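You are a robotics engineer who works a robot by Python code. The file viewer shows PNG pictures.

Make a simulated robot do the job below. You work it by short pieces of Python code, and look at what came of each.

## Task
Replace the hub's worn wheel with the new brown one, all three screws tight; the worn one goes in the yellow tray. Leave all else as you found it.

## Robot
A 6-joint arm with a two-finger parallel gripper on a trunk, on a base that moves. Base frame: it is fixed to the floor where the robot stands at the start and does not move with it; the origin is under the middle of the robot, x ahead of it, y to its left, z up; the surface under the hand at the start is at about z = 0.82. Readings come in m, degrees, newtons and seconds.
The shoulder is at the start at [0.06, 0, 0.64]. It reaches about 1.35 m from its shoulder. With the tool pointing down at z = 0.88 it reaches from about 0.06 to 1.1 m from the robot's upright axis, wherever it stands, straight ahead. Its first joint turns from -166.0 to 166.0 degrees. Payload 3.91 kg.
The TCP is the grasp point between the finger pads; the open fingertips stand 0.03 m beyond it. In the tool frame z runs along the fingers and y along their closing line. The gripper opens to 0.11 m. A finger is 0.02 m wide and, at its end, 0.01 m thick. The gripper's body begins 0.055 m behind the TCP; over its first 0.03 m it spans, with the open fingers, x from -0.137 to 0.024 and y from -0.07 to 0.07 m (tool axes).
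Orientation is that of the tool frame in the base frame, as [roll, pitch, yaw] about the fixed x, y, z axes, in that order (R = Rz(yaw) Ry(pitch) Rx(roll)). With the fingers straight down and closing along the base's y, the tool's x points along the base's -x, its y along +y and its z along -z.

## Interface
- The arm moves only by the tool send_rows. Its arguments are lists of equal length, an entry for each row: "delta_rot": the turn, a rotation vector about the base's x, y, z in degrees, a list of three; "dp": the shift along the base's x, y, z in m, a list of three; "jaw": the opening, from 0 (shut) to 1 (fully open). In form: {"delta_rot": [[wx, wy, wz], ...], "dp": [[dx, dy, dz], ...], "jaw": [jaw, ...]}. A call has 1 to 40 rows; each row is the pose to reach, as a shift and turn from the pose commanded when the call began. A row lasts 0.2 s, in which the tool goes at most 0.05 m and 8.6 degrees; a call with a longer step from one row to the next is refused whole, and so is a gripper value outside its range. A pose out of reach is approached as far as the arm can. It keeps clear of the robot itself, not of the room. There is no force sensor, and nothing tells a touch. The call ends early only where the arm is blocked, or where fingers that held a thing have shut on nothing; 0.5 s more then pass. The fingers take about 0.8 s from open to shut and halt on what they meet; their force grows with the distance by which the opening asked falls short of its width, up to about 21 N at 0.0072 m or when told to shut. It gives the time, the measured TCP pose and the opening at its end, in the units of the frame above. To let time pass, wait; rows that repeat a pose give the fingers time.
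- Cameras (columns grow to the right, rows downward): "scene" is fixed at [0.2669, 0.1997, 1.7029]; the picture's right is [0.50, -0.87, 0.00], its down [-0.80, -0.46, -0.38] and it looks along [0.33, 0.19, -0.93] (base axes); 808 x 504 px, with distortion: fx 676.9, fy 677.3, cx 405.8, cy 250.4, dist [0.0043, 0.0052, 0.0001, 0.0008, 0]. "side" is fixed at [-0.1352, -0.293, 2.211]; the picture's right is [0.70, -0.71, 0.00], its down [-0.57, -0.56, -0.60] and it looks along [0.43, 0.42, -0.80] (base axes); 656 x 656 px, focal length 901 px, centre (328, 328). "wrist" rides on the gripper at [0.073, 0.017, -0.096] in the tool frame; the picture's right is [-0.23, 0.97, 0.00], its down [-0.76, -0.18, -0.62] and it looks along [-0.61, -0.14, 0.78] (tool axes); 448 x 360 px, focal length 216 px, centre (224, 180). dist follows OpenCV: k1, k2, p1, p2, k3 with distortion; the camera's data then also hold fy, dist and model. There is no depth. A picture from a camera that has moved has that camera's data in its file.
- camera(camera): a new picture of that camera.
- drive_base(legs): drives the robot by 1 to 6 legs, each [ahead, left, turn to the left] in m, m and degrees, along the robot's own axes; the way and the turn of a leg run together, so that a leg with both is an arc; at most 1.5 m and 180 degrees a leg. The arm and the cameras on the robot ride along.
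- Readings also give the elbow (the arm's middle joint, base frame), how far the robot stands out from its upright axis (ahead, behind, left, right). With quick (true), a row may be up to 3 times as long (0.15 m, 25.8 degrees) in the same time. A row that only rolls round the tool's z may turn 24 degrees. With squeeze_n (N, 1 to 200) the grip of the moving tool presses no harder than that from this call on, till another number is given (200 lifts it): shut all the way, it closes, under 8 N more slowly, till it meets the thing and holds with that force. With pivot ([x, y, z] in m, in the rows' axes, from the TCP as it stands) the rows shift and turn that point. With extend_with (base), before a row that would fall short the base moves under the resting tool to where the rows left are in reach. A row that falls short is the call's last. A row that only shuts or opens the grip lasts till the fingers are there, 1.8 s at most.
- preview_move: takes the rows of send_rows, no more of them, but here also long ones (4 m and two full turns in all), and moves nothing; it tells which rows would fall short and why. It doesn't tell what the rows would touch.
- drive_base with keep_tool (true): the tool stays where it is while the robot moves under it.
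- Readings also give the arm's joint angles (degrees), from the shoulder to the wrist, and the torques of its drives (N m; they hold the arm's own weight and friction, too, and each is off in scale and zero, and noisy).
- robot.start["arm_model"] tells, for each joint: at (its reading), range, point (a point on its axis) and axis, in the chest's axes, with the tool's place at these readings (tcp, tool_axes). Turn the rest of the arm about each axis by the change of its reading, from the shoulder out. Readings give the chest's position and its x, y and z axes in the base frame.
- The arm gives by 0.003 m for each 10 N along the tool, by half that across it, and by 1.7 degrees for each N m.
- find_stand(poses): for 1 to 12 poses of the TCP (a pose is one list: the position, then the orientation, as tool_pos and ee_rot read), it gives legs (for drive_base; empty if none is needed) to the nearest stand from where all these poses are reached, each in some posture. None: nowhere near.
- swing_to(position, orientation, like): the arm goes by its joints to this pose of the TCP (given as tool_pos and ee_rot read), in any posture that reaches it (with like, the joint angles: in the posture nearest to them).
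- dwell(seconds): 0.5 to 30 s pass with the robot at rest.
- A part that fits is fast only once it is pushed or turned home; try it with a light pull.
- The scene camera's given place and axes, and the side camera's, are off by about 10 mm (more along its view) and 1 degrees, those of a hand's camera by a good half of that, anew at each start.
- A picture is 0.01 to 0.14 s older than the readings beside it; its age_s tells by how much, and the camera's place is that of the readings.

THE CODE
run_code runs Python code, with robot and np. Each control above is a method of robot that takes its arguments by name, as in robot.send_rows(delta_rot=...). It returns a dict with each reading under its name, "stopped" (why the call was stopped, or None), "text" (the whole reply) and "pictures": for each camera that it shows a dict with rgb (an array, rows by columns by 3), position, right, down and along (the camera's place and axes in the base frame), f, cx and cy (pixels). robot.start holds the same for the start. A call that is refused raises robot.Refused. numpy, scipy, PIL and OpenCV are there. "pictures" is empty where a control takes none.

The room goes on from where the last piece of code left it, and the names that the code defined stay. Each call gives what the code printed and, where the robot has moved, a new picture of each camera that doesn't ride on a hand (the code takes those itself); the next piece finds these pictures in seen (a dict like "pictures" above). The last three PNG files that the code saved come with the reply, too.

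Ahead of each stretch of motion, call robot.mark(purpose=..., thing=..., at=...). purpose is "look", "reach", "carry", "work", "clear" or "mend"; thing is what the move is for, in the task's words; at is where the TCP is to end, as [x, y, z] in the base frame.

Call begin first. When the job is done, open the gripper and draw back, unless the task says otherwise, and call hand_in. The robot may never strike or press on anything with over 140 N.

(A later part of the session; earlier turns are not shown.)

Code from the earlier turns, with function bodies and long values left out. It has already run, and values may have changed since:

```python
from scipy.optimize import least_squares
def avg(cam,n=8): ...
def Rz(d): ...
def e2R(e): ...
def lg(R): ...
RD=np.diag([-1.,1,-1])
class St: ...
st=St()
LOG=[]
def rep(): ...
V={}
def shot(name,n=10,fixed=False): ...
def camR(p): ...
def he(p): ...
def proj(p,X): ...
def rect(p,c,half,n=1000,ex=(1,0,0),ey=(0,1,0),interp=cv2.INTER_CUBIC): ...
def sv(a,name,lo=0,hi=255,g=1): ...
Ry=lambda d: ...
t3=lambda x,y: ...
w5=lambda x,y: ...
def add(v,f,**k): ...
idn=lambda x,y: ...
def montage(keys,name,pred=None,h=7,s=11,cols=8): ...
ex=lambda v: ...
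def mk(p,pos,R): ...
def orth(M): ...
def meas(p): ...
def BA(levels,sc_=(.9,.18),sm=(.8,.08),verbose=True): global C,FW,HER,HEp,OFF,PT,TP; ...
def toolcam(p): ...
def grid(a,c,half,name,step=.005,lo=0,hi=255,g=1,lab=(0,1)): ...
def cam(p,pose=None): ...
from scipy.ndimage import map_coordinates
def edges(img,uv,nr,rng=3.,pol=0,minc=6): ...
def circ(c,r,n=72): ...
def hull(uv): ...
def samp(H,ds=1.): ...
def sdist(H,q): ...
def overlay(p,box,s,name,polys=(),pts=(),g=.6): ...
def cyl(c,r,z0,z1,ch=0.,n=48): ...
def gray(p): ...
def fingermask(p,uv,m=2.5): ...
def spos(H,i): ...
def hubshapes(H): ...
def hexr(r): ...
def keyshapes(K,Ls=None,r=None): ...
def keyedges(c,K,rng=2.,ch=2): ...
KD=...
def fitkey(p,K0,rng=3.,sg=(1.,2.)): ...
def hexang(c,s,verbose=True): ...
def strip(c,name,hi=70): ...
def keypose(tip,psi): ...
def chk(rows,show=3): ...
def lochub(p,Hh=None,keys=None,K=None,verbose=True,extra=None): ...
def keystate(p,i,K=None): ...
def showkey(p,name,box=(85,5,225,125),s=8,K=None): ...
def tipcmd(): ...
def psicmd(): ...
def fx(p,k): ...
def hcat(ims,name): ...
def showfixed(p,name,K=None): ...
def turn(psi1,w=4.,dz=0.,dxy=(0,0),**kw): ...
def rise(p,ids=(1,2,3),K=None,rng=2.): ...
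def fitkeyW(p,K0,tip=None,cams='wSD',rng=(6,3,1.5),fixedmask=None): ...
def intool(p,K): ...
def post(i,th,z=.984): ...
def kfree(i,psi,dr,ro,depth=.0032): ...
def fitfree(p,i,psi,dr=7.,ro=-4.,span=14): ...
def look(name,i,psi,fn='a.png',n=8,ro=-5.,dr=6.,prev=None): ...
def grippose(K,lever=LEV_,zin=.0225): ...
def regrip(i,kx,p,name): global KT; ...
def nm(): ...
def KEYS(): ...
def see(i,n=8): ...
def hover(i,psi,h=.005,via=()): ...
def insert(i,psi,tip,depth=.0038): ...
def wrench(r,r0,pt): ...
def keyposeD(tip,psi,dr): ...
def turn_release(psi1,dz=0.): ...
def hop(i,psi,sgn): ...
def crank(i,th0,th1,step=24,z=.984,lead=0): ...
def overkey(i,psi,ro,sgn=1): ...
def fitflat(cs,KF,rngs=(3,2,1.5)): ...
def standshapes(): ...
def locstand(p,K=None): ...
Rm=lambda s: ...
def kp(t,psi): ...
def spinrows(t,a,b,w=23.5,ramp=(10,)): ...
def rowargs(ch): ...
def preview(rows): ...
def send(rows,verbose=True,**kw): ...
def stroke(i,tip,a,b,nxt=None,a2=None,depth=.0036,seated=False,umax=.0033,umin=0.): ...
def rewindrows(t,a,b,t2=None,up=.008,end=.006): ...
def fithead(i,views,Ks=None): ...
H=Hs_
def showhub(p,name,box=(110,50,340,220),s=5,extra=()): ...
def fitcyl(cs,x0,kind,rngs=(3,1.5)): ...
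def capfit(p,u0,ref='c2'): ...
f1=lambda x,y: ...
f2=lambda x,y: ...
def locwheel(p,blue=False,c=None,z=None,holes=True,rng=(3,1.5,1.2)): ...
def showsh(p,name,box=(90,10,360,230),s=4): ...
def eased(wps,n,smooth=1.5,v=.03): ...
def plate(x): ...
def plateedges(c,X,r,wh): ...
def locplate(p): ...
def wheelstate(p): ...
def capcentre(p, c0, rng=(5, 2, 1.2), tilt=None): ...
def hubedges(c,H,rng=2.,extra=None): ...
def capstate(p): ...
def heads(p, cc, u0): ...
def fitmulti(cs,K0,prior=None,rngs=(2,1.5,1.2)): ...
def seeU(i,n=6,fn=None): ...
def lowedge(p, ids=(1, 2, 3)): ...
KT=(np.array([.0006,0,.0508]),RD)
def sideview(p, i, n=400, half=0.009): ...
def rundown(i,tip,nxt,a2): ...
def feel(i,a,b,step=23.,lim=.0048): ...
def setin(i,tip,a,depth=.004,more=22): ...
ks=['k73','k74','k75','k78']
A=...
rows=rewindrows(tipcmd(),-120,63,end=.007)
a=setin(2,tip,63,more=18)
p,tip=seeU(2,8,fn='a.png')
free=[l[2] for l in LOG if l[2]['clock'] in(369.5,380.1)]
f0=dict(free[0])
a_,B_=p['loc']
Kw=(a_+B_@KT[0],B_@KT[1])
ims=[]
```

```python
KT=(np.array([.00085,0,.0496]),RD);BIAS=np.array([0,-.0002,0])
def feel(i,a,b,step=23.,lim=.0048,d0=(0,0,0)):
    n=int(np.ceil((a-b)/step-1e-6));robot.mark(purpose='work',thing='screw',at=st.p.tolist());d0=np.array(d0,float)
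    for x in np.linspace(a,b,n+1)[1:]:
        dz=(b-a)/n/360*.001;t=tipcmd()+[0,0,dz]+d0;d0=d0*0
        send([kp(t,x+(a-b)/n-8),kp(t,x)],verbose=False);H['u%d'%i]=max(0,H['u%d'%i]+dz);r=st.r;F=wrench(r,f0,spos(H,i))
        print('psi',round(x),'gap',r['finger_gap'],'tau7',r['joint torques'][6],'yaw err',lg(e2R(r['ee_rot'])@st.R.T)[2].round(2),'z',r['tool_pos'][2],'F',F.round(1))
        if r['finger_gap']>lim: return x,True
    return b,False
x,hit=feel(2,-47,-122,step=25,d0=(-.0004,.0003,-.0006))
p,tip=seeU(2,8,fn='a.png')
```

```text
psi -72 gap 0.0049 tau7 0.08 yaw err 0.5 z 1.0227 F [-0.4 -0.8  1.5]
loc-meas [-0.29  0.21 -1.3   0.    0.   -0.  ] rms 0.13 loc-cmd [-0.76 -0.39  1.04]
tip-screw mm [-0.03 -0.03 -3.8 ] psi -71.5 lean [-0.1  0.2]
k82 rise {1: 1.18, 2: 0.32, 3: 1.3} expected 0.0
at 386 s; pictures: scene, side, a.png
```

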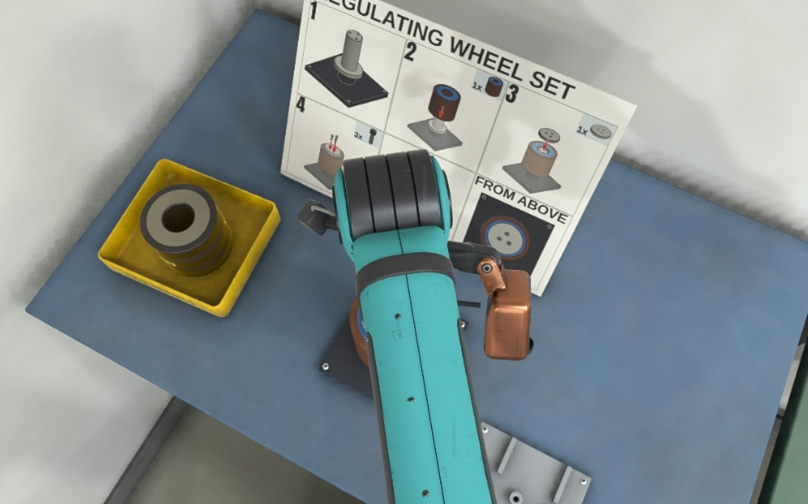

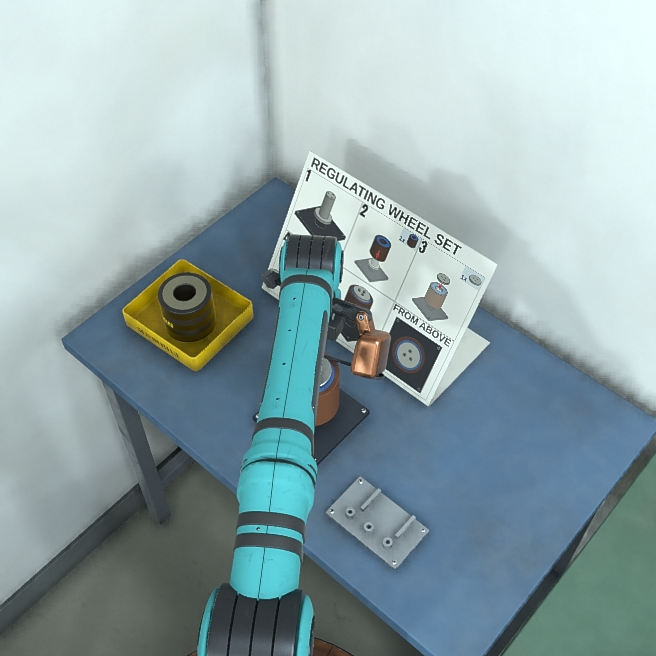

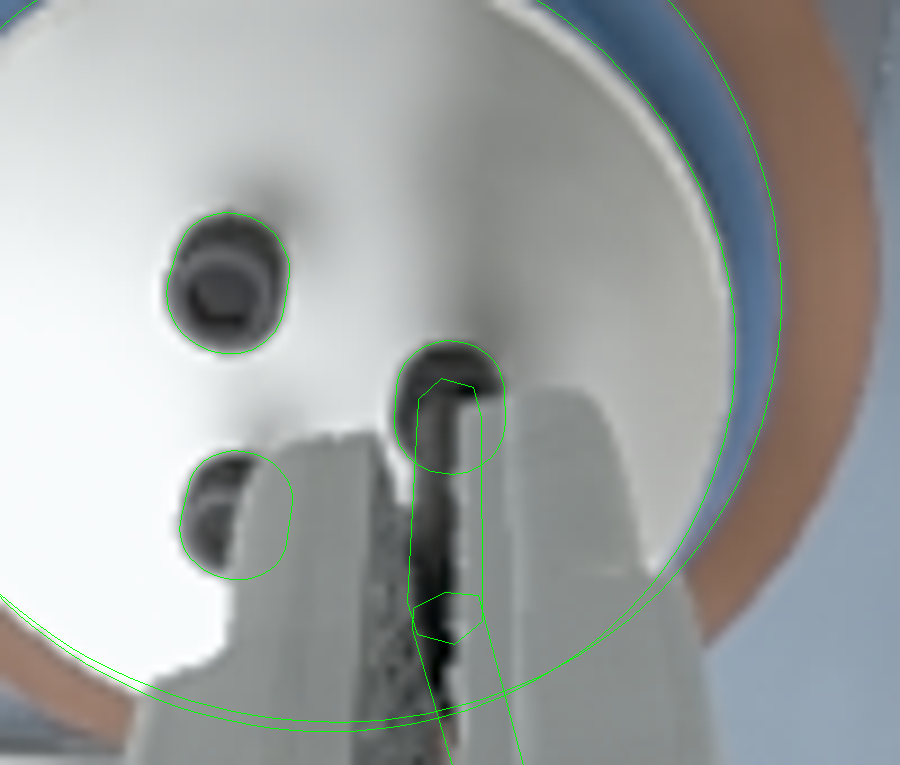

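```python
def keyang(p,fn=None,cams='SD',dr=None):
    if 'scene' not in p: p['scene']=avg('scene',4);p['side']=avg('side',4)
    a_,B_=p['loc'];K0=(a_+B_@KT[0],B_@KT[1]);cs=[fx(p,k) for k in cams];x=np.array([0.,dr or 0.])
    un=lambda x:(K0[0],Rz(x[0])@K0[1]@Ry(x[1]))
    for r in(3,2,1.5):
        EE=[]
        for c in cs:
            K=un(x);h=hull(proj(c,keyshapes(K)['long']));uv,nr=samp(h,1.);q,o=edges(c['f32'][...,2],uv,nr,r,1,18);EE.append(q[o])
        s=least_squares(lambda x:np.concatenate([sdist(hull(proj(c,keyshapes(un(x))['long'])),q)/.4 for c,q in zip(cs,EE)]+[[(x[1]-(dr or 0))/(.1 if dr is not None else 3)]]),x,loss='cauchy');x=s.x
    K=un(x);psi=np.degrees(np.arctan2(K[1][1,0],K[1][0,0]));print('key lag,droop',x.round(2),'psi',round(psi,1),[len(q) for q in EE])
    if fn:
        ims=[]
        for c,q in zip(cs,EE):
            uv=proj(c,keyshapes(K)['long']).mean(0).astype(int);ims.append(overlay(c,(uv[0]-40,uv[1]-30,uv[0]+40,uv[1]+30),10,None,[hull(proj(c,keyshapes(K)['long']))],[q]))
        hcat(ims,fn)
    return psi
keyang(V['k81'],'a.png');keyang(p,'b.png')
```

```text
key lag,droop [1.28 0.81] psi -45.6 [40, 72]
key lag,droop [5.63 3.43] psi -65.8 [51, 56]
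at 386 s; pictures: a.png, b.png
```

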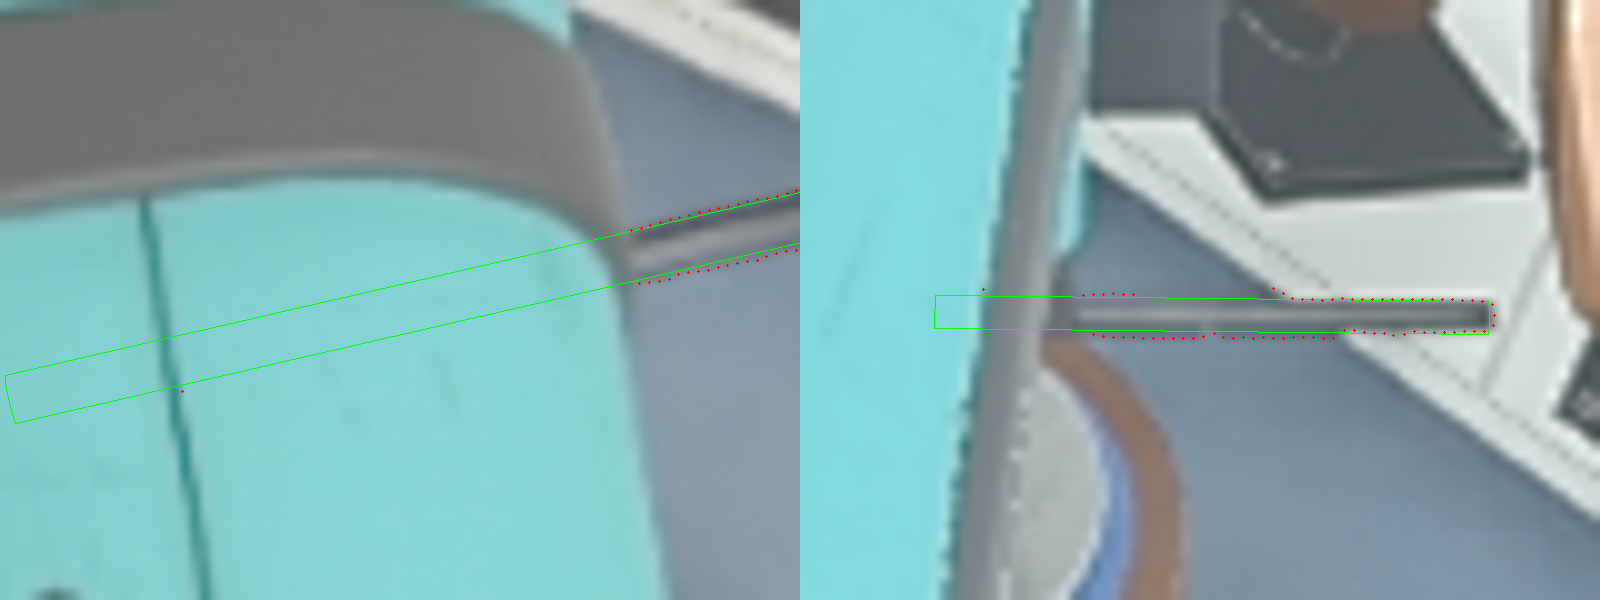

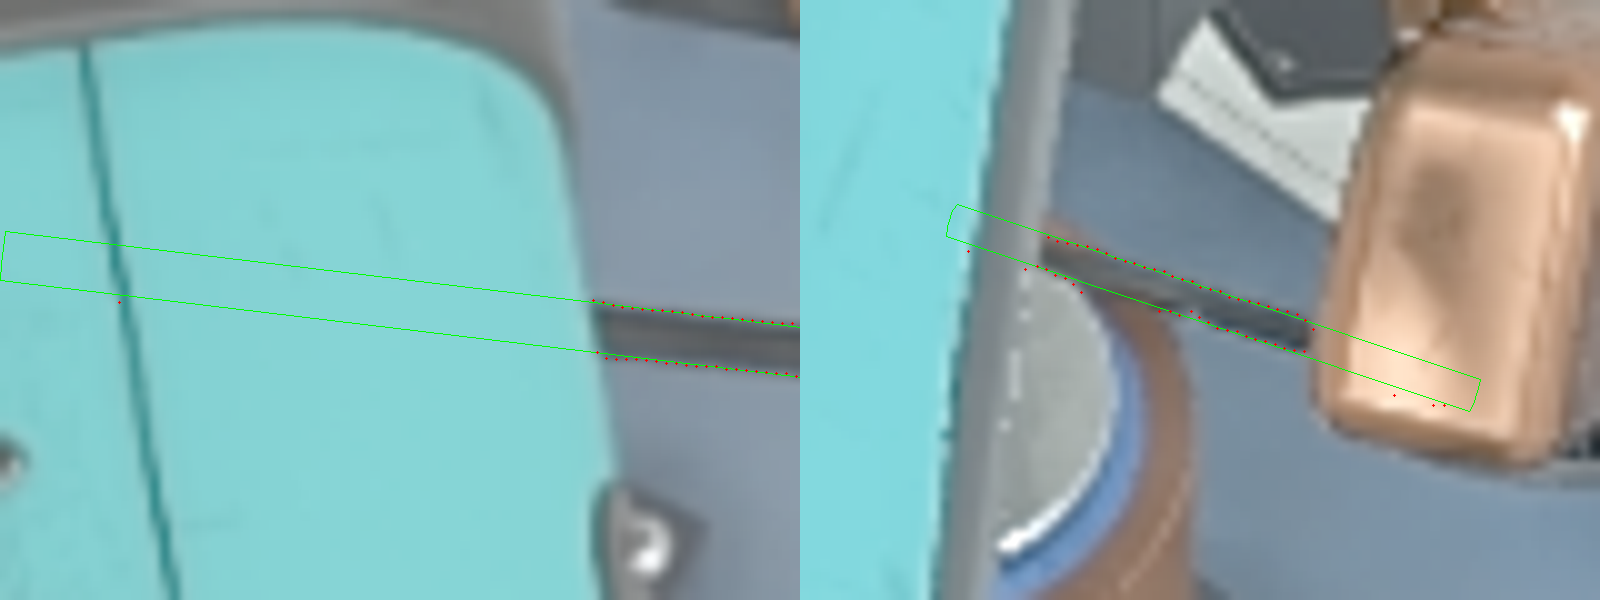

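```python
robot.mark(purpose='work',thing='screw',at=st.p.tolist())
t=tipcmd();send([kp(t,-76),kp(t,-79)])
p,tip=seeU(2,8,fn='a.png');keyang(p,'b.png');keyang(p,cams='S',dr=0.);keyang(V['k82'],cams='S',dr=0.);keyang(V['k81'],cams='S',dr=0.)
```

```text
t 386.9 pos [0.4637, 0.3226, 1.0227] err mm [-0.8 -0.4  2.7] deg [-0.67 -0.23  0.5 ] gap 0.005 q [-38.9, -7.8, 0.0, 103.2, -0.6, 84.7, 117.4] tau [-2.96, -19.34, 1.09, -21.16, 0.84, -0.24, 0.13]
loc-meas [-0.15  0.15 -1.03  0.   -0.   -0.  ] rms 0.12 loc-cmd [-0.73 -0.09  1.13]
tip-screw mm [ 0.04 -0.01 -3.72] psi -78.5 lean [-0.2  0.6]
k83 rise {1: 1.19, 2: 0.55, 3: 1.1} expected 0.0
key lag,droop [ 4.29 -0.71] psi -74.2 [2, 36]
key lag,droop [-2.31  0.  ] psi -80.8 [10]
key lag,droop [ 0.07 -0.  ] psi -71.4 [3]
key lag,droop [0.87 0.  ] psi -46.0 [40]
at 387 s; pictures: scene, side, a.png, b.png
```

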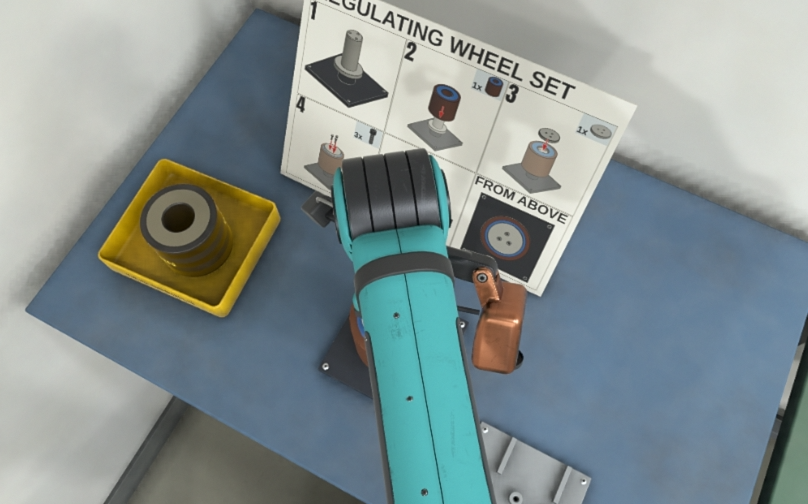

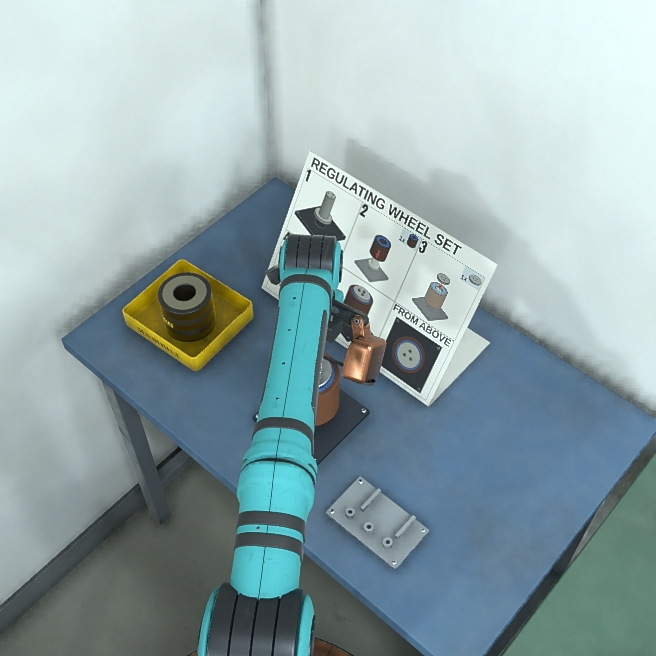

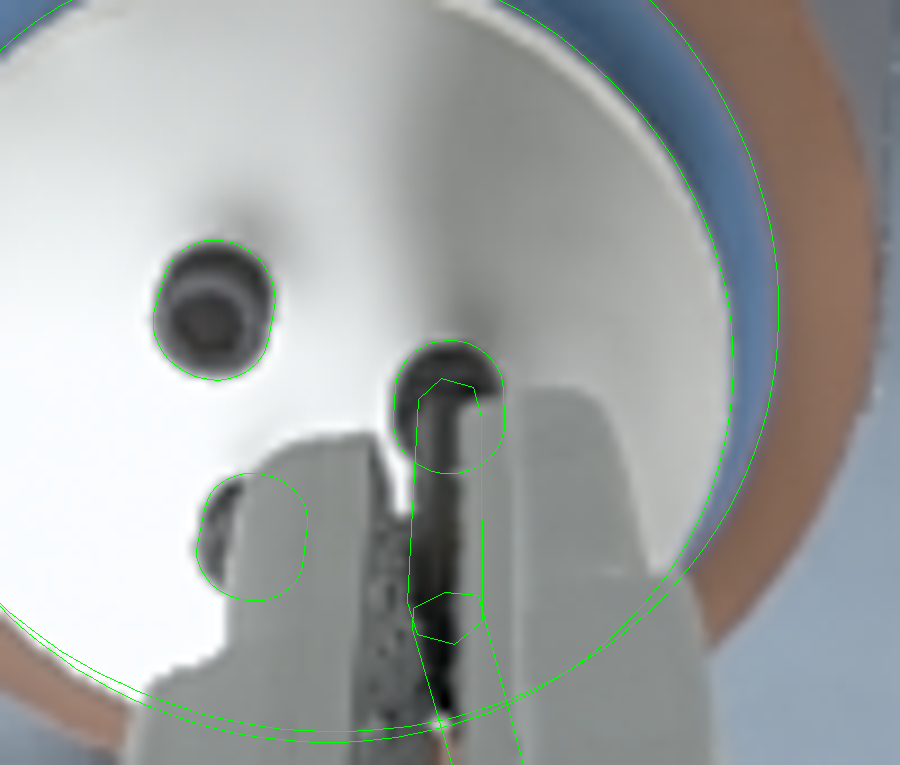

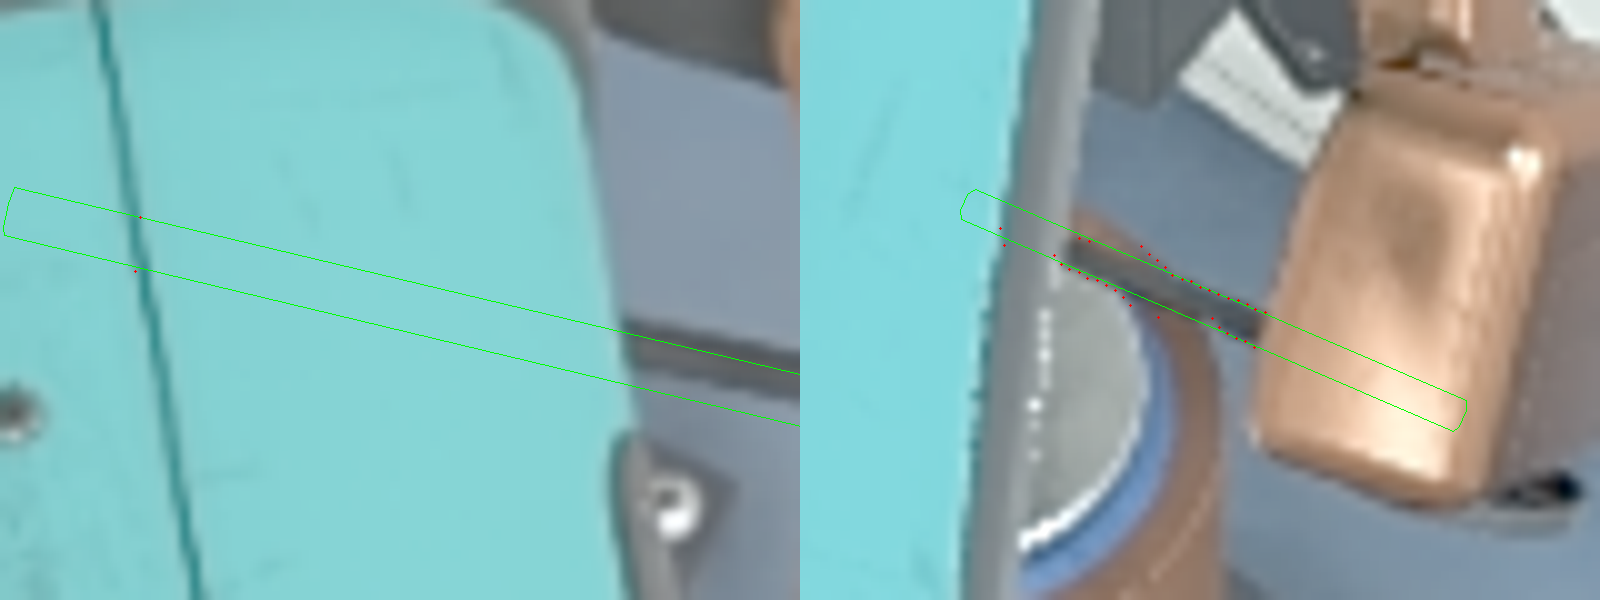

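```python
def keyS(p,lag0=6.):
    # the long arm's angle, by the darkest line in the scene picture
    if 'scene' not in p: p['scene']=avg('scene',3);p['side']=avg('side',3)
    a_,B_=p.get('loc') or meas(p);K0=(a_+B_@KT[0],B_@KT[1]);c=fx(p,'S');g=c['f32'][...,2];A=np.arange(-3,25,.2);S=[]
    for a in A:
        R=Rz(a)@K0[1];X=lambda y:proj(c,K0[0]+np.array([[x,y,KD[0]] for x in np.arange(.06,.09,.001)])@R.T);I=lambda y:map_coordinates(g,X(y).T[::-1],order=1)
        S.append(np.clip(np.minimum(I(.0045),I(-.0045))-(I(.0018)+I(-.0018)+I(0))/3,0,None).sum())
    return round(A[np.argmax(S)],1),round(max(S))
def tighten(i,a,b,step=9,lim=.0061):
    robot.mark(purpose='work',thing='screw',at=st.p.tolist());t=tipcmd()
    while a>b+.5:
        a=max(b,a-step);send([kp(t,a)],verbose=False);r=st.r;q=shot(nm(),1)
        print('psi',round(a),'gap',r['finger_gap'],'tau7',r['joint torques'][6],'yaw err',lg(e2R(r['ee_rot'])@st.R.T)[2].round(2),'z',r['tool_pos'][2],'F',wrench(r,f0,spos(H,i)).round(1),'lag',keyS(q))
        if r['finger_gap']>lim: break
    return a
print(keyS(V['k81']),keyS(V['k82']),keyS(V['k83']))
a=tighten(2,-79,-122)
p,tip=seeU(2,8,fn='a.png')
```

```text
(np.float64(1.4), 506) (np.float64(4.4), 1366) (np.float64(6.0), 1175)
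psi -88 gap 0.0065 tau7 0.06 yaw err 0.6 z 1.0227 F [4.3 1.8 4.8] lag (np.float64(12.8), 517)
loc-meas [-0.39  0.27 -1.02  0.    0.   -0.  ] rms 0.11 loc-cmd [-0.39  0.03  1.15]
tip-screw mm [ 0.46  0.53 -3.69] psi -87.4 lean [-0.3  0.1]
k85 rise {1: 1.26, 2: 0.53, 3: 1.1} expected 0.0
at 388 s; pictures: scene, side, a.png
```

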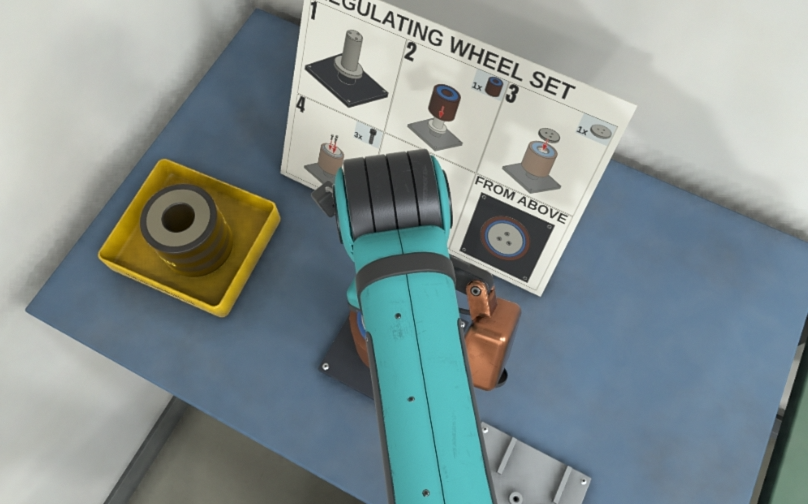

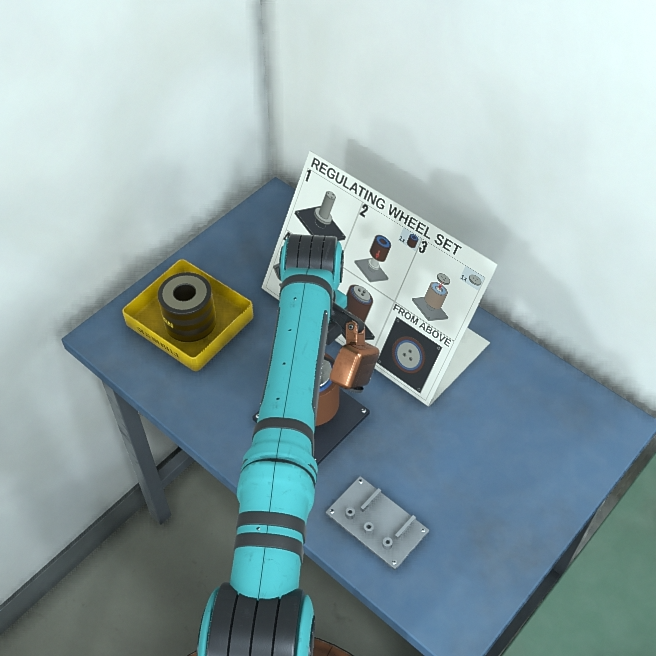

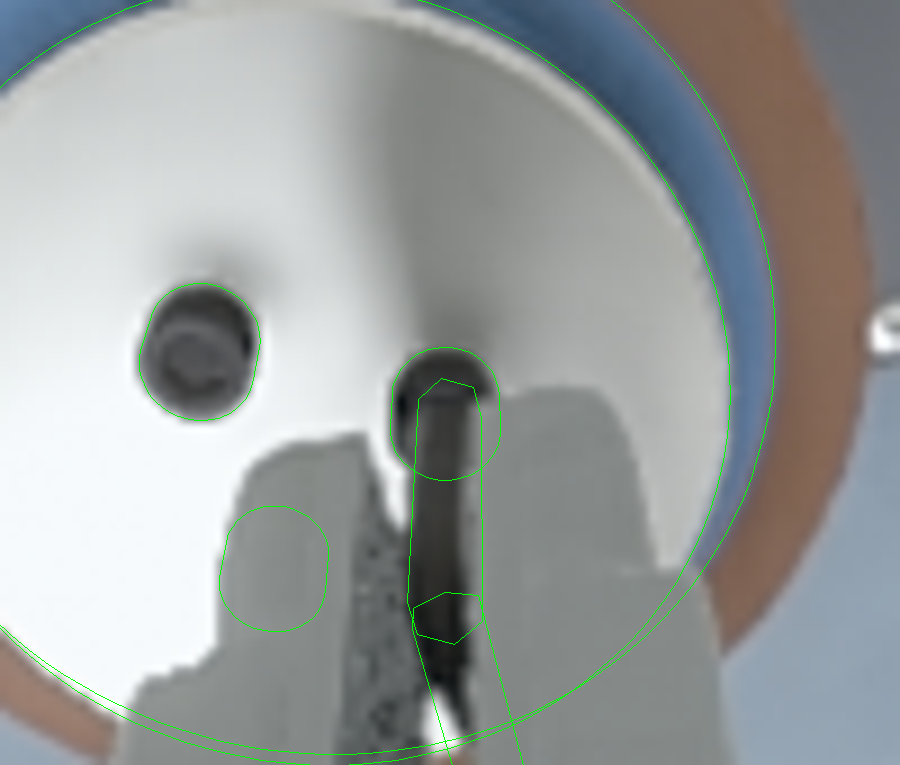

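```python
HEX={2:-76.}
def leave(i,a,afree,nxt,a2):
    t=tipcmd();rows=[kp(t,afree)] if abs(afree-a)>1 else []
    rows+=rewindrows(t,afree,a2,t+spos(H,nxt)-spos(H,i),up=.009,end=.0075)
    robot.mark(purpose='carry',thing='hex key',at=rows[-1][0].tolist());send(rows)
def seat(i,tip,a,depth=.0038):
    t=tipcmd()+spos(H,i)+BIAS-tip
    rows=[kp(t+[0,0,.0015],a),kp(t,a),kp(t-[0,0,.002],a),kp(t-[0,0,depth],a-1)];a-=1
    robot.mark(purpose='work',thing='screw',at=rows[-1][0].tolist());send(rows,verbose=False)
    for k in range(4):
        p,tip=seeU(i,6);e=tip-spos(H,i)-BIAS;F=wrench(st.r,f0,spos(H,i));print('F',F.round(1))
        if e[2]<-.002: return p,tip,a,True
        if k==3: break
        d=F[:2]*.00017-e[:2]*(np.linalg.norm(e[:2])>.0004);a-=3;send([kp(tipcmd()+np.r_[d,0],a)],verbose=False)
    return p,tip,a,False
leave(2,-88,-72,3,185)
p,tip=seeU(3,8,fn='a.png');f0=st.r
```

```text
t 391.6 pos [0.4448, 0.3101, 1.0295] err mm [-1.2 -2.3  0.9] deg [-0.22  0.18 -0.1 ] gap 0.0046 q [-39.0, -9.9, 0.0, 104.2, 0.0, 85.7, -145.8] tau [-1.51, -16.28, 1.2, -21.91, 0.17, 0.5, -0.13]
loc-meas [ 0.17  1.11 -1.32  0.01 -0.01  0.  ] rms 0.16 loc-cmd [-1.18 -0.65  0.15]
tip-screw mm [-0.68 -0.24  2.8 ] psi -175.1 lean [0.2 0.2]
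k86 rise {1: 1.24, 2: 0.59, 3: 1.8} expected 1.1
at 392 s; pictures: scene, side, a.png
```

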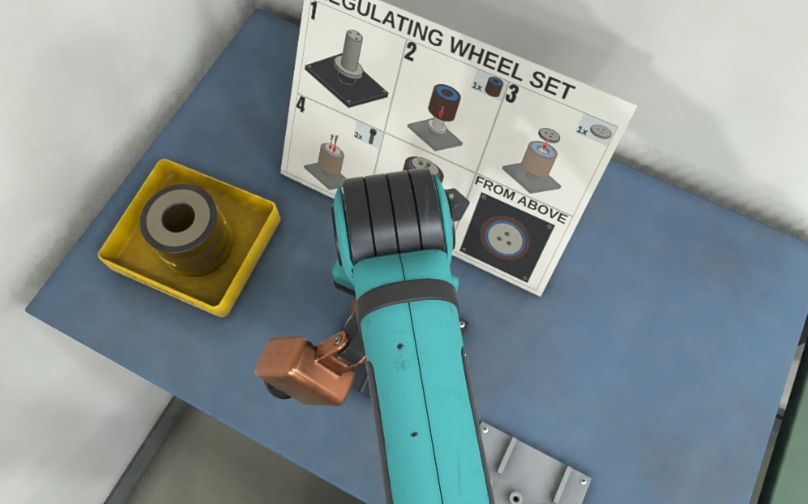

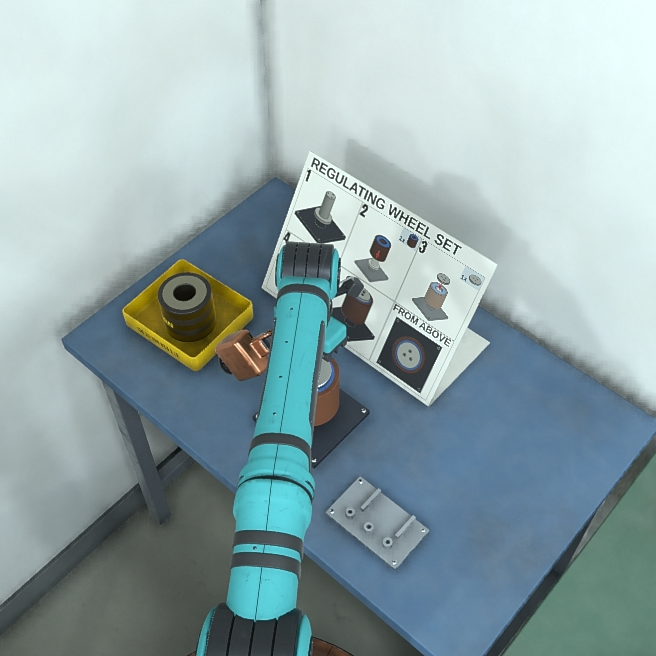

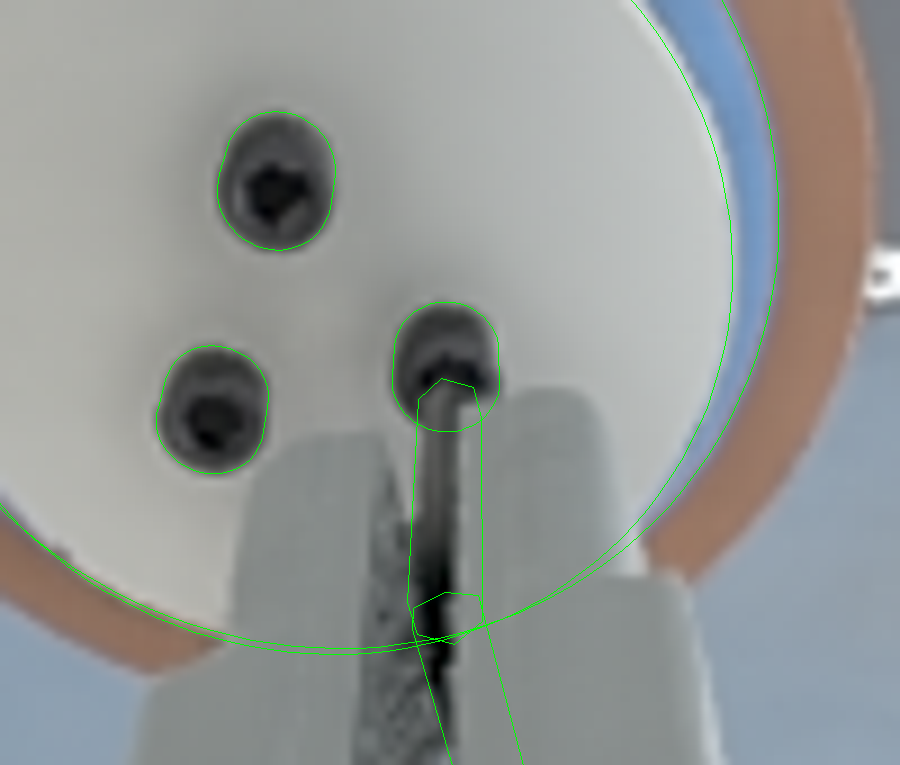

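```python
hcat([overlay(toolcam(V[k]),(195,110,245,215),10,None,[hull(proj(toolcam(V[k]),X)) for X in keyshapes(KT).values()]) for k in('k64','k86')]+[overlay(toolcam(V[k]),(205,110,235,215),10,None,[]) for k in('k64','k86')],'b.png')
```

```text
at 392 s; pictures: b.png
```

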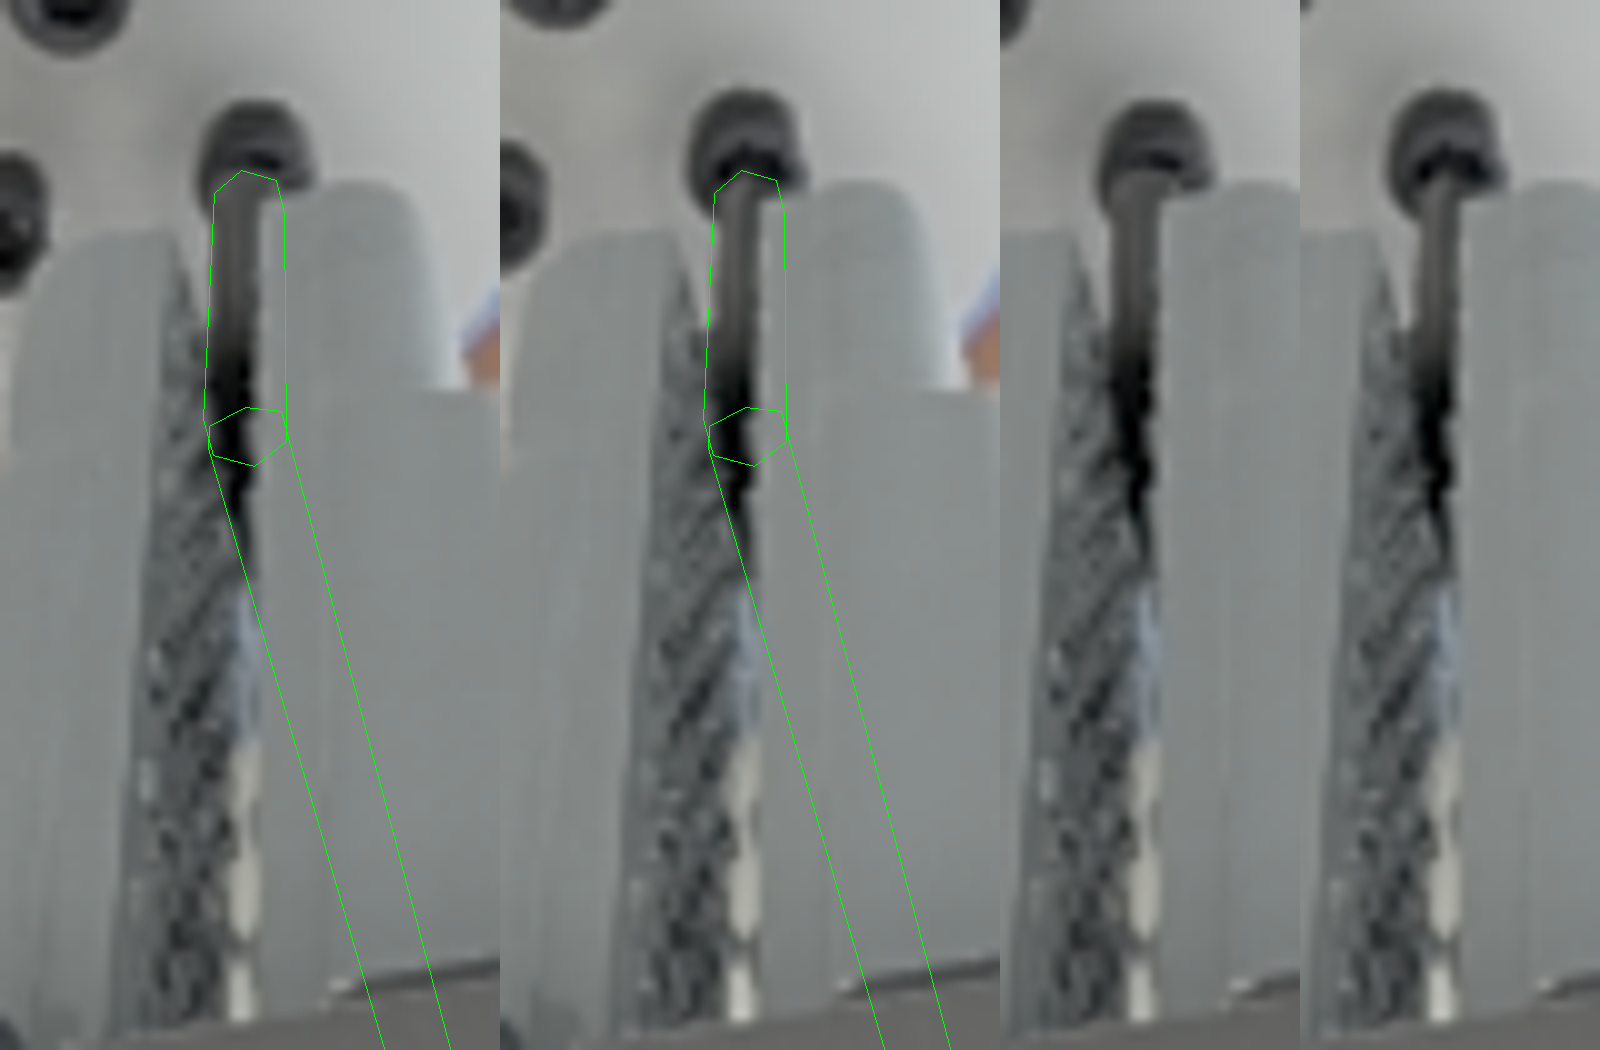

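```python
KT=(np.array([.0003,.0002,.0496]),RD);tip,_=keystate(p,3)
p,tip,a,ok=seat(3,tip,185)
def spin(i,a,b,d0=(0,0,0)):
    rows,t1=spinrows(tipcmd()+np.array(d0),a,b,ramp=(8,));H['u%d'%i]=max(0,H['u%d'%i]+(b-a)/360*.001)
    robot.mark(purpose='work',thing='screw',at=rows[-1][0].tolist());send(rows);print('F',wrench(st.r,f0,spos(H,i)).round(1))
if ok:
    spin(3,a,-97)
    if st.r['finger_gap']<.0048: x,hit=feel(3,-97,-122,step=25)
p,tip=seeU(3,8,fn='a.png')
```

```text
tip-screw mm [-1.21 -0.48  2.81] psi -175.1 lean [0.2 0.2]
loc-meas [ 0.91  0.27 -0.07  0.01 -0.01 -0.  ] rms 0.1 loc-cmd [-1.41 -0.55  0.4 ]
tip-screw mm [-0.15 -0.07 -3.55] psi -176.0 lean [0.1 0.1]
k87 rise {1: 1.07, 2: 0.3, 3: 1.77} expected 1.1
F [ 1.9  1.2 -0.8]
t 396.3 pos [0.4469, 0.312, 1.0231] err mm [-0.4 -0.3  1.9] deg [ 0.1  -0.01 -0.1 ] gap 0.0046 q [-38.9, -9.9, 0.0, 105.1, 0.1, 84.6, 136.0] tau [-1.22, -15.94, 1.67, -21.63, -0.35, 0.12, -0.2]
F [-2.3  0.6  0.9]
psi -122 gap 0.0046 tau7 -0.18 yaw err 0.2 z 1.023 F [-2.2 -0.1  1.8]
loc-meas [-0.13  0.54 -1.08  0.01  0.    0.  ] rms 0.12 loc-cmd [-1.1  -0.49  0.29]
tip-screw mm [ 0.16 -0.11 -3.65] psi -121.8 lean [0.1 0.3]
k88 rise {1: 1.14, 2: 0.5, 3: 0.86} expected 0.25
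at 397 s; pictures: scene, side, a.png
```

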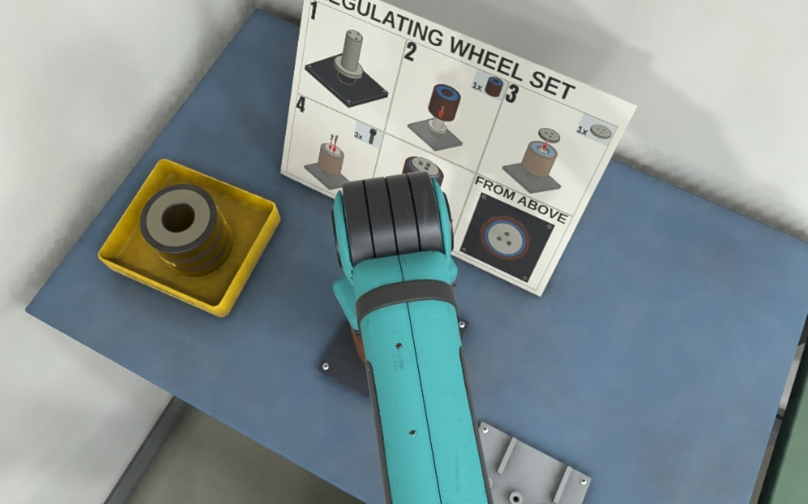

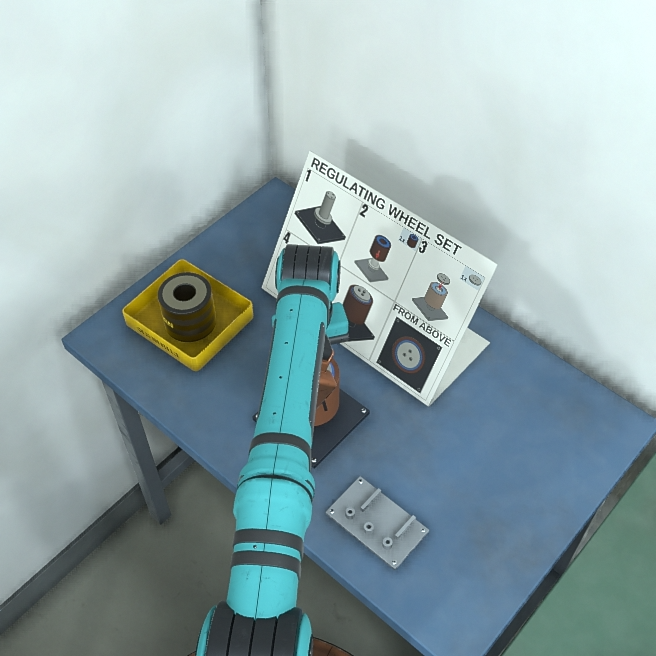

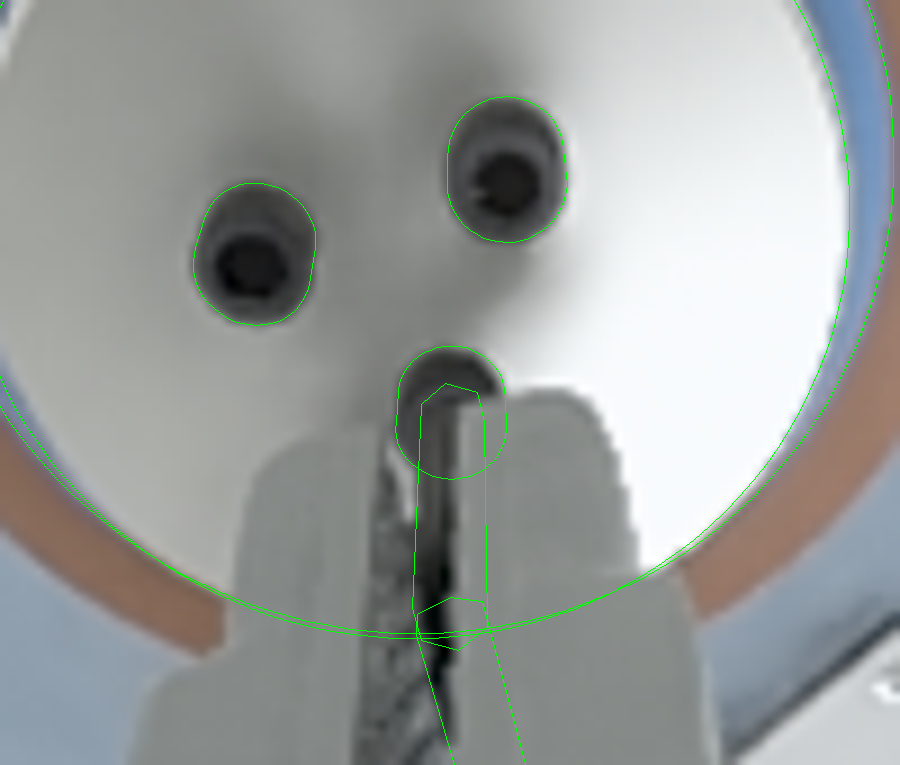

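```python
H['u3']=.00035
leave(3,-122,-122,3,123);p,tip=seeU(3,8);f0=st.r
p,tip,a,ok=seat(3,tip,123)
if ok:
    spin(3,a,80)
    if st.r['finger_gap']<.0048: x,hit=feel(3,80,-120,step=28.6,lim=.00475)
p,tip=seeU(3,8,fn='a.png')
```

```text
t 400.5 pos [0.4455, 0.3126, 1.0287] err mm [-2.  -0.3  0.1] deg [0.08 0.05 0.1 ] gap 0.0046 q [-39.0, -9.9, 0.0, 104.4, 0.1, 85.4, -84.0] tau [-1.03, -16.69, 1.49, -22.02, 0.07, 0.22, -0.14]
loc-meas [ 0.26 -0.02 -0.54 -0.01 -0.   -0.  ] rms 0.09 loc-cmd [-2.09 -0.89 -0.77]
tip-screw mm [-0.82 -0.21  2.69] psi 123.1 lean [ 0.  -0.1]
k89 rise {1: 1.1, 2: -0.15, 3: 0.38} expected 0.35
loc-meas [ 0.28 -0.14  0.46 -0.01 -0.   -0.  ] rms 0.09 loc-cmd [-1.94 -0.89  0.22]
tip-screw mm [-0.11 -0.27 -2.81] psi 121.9 lean [ 0.3 -0. ]
k90 rise {1: 1.1, 2: -0.25, 3: 0.29} expected 0.35
F [-2.2  0.1  2.4]
t 403.0 pos [0.4464, 0.312, 1.0226] err mm [-2.2 -0.8  0.6] deg [-0.05  0.31 -0.1 ] gap 0.0046 q [-38.8, -9.7, 0.0, 104.9, 0.2, 85.0, -41.2] tau [-0.43, -18.08, 1.18, -23.15, -0.83, -0.4, -0.13]
F [-3.9  1.2 -1.6]
psi 51 gap 0.0046 tau7 -0.25 yaw err 0.07 z 1.0226 F [-2.5  1.4  0.6]
psi 23 gap 0.0046 tau7 -0.27 yaw err -0.06 z 1.0225 F [-3.4  1.6  0.1]
psi -6 gap 0.0046 tau7 -0.2 yaw err 0.11 z 1.0212 F [-1.5  3.8  1.1]
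psi -34 gap 0.0046 tau7 -0.18 yaw err 0.19 z 1.0212 F [-1.7  0.5 -3.1]
psi -63 gap 0.0059 tau7 0.06 yaw err 0.36 z 1.0212 F [-0.6  0.9 -3.1]
loc-meas [-0.59  0.59 -0.44  0.01  0.01  0.  ] rms 0.11 loc-cmd [-1.78 -0.33 -0.21]
tip-screw mm [ 0.11  0.07 -3.41] psi -62.5 lean [0.3 0.2]
k91 rise {1: 0.93, 2: 0.13, 3: 0.04} expected 0.0
at 408 s; pictures: scene, side, a.png
```

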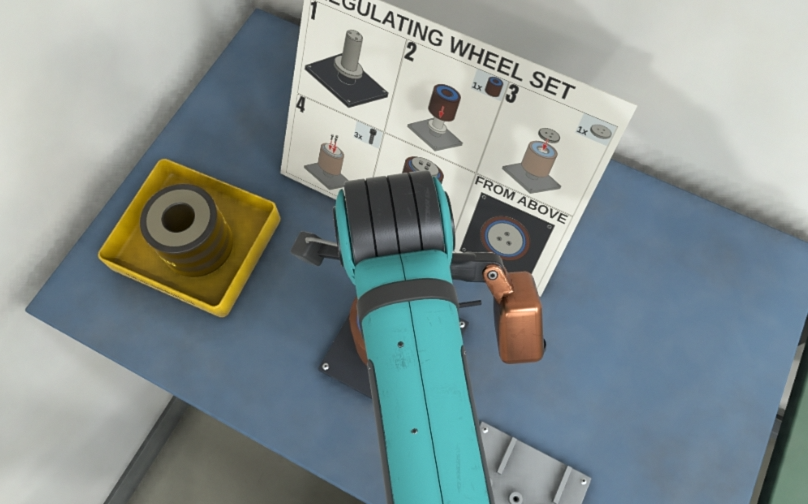

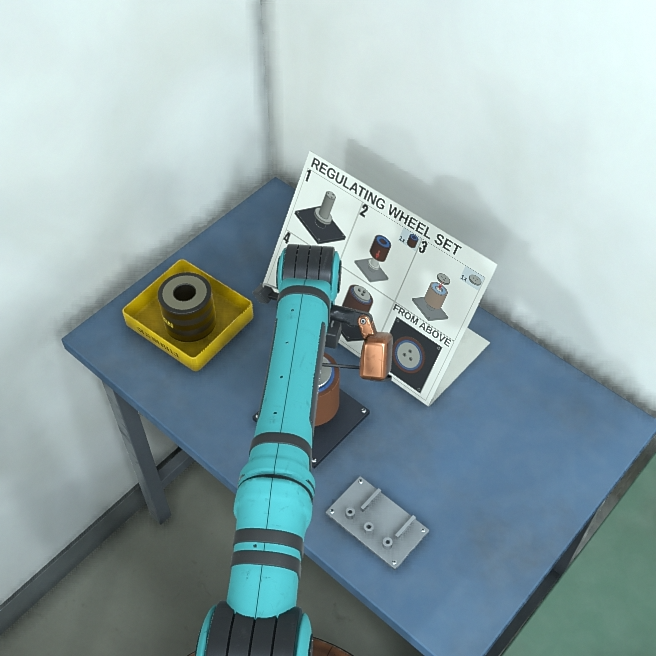

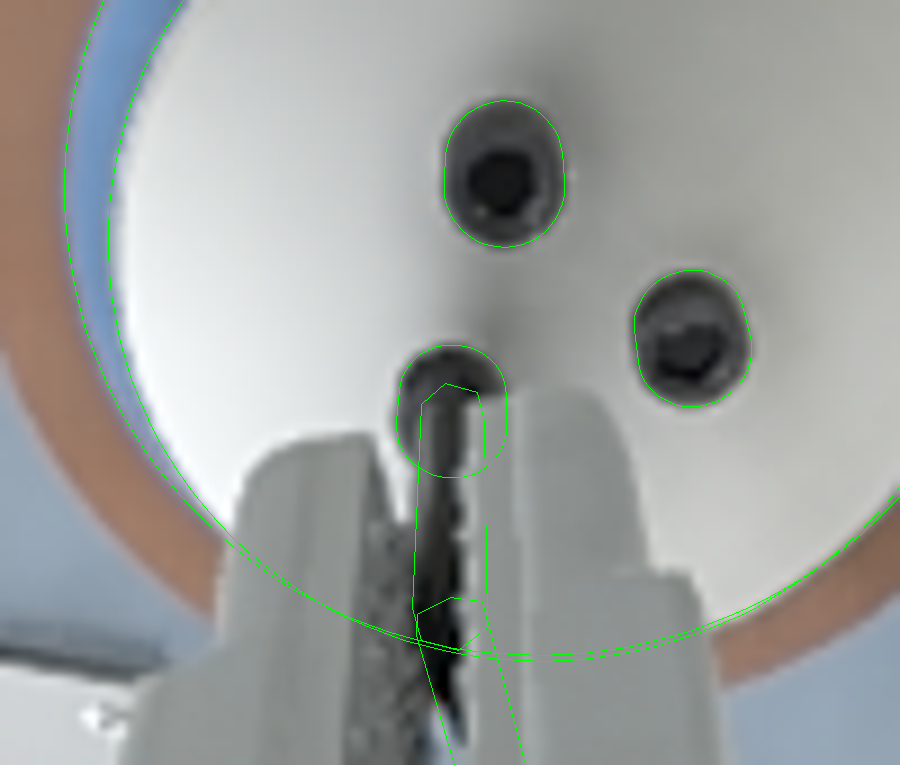

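```python
lag=keyS(p);print(lag);HEX[3]=-62.5+lag[0]-1.4;print(HEX)
leave(3,-63,HEX[3]+3.5,1,5);p,tip=seeU(1,8,fn='b.png');f0=st.r
H['u1']=.0009;tip,_=keystate(p,1)
p,tip,a,ok=seat(1,tip,5)
if ok:
    spin(1,a,-120);p,tip=seeU(1,8)
    if st.r['finger_gap']<.0049:
        leave(1,-120,-120,1,185);f0=st.r
p,tip=seeU(1,8,fn='a.png')
```

```text
(np.float64(10.2), 1303)
{2: -76.0, 3: np.float64(-53.699999999999996)}
t 410.4 pos [0.4454, 0.3308, 1.0313] err mm [-2.2 -2.4  1.1] deg [ 0.09  0.11 -0.1 ] gap 0.0048 q [-40.7, -8.7, 0.0, 103.0, 0.0, 85.5, 35.8] tau [-1.69, -18.85, 1.46, -21.6, -0.15, 0.13, -0.1]
loc-meas [-0.61  0.4  -0.41  0.01  0.01 -0.  ] rms 0.11 loc-cmd [-2.19 -1.81  0.26]
tip-screw mm [-0.13 -1.15  4.56] psi 4.9 lean [ 0.1 -0.1]
k92 rise {1: 0.76, 2: 0.0, 3: 0.06} expected 1.1
tip-screw mm [-0.13 -1.15  4.76] psi 4.9 lean [ 0.1 -0.1]
loc-meas [ 0.11  0.32 -0.25  0.01 -0.    0.  ] rms 0.09 loc-cmd [-2.24 -1.64  1.04]
tip-screw mm [-0.14 -0.05 -3.01] psi 4.3 lean [ 0.2 -0. ]
k93 rise {1: 0.68, 2: 0.0, 3: -0.08} expected 0.9
F [-0.8  0.2  0.5]
t 413.3 pos [0.4453, 0.3317, 1.0222] err mm [-1.8 -2.4  0.9] deg [-0.42  0.47  0.2 ] gap 0.0048 q [-40.9, -8.4, 0.0, 103.7, -0.1, 85.2, 160.8] tau [-1.91, -16.36, 0.85, -22.72, 0.39, -0.83, -0.3]
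F [-1.7 -4.1  0.2]
loc-meas [-0.16  0.56 -0.65  0.01  0.   -0.  ] rms 0.1 loc-cmd [-1.66 -1.41  0.54]
tip-screw mm [ 0.27 -0.2  -3.52] psi -119.8 lean [0.4 0.4]
k94 rise {1: 1.07, 2: 0.25, 3: 0.0} expected 0.56
t 417.1 pos [0.4457, 0.3324, 1.0291] err mm [-1.4 -2.1  0.3] deg [-0.11  0.09 -0.3 ] gap 0.0048 q [-40.8, -8.5, 0.0, 103.0, 0.0, 85.6, -144.1] tau [-0.81, -17.93, 1.15, -21.6, 0.13, 0.46, -0.07]
loc-meas [ 0.62  0.71 -0.58  0.01 -0.01  0.  ] rms 0.12 loc-cmd [-0.87 -1.75  0.48]
tip-screw mm [ 1.35 -0.27  3.93] psi -175.2 lean [0.1 0.1]
k95 rise {1: 1.03, 2: 0.48, 3: 0.26} expected 0.56
at 417 s; pictures: scene, side, b.png, a.png
```

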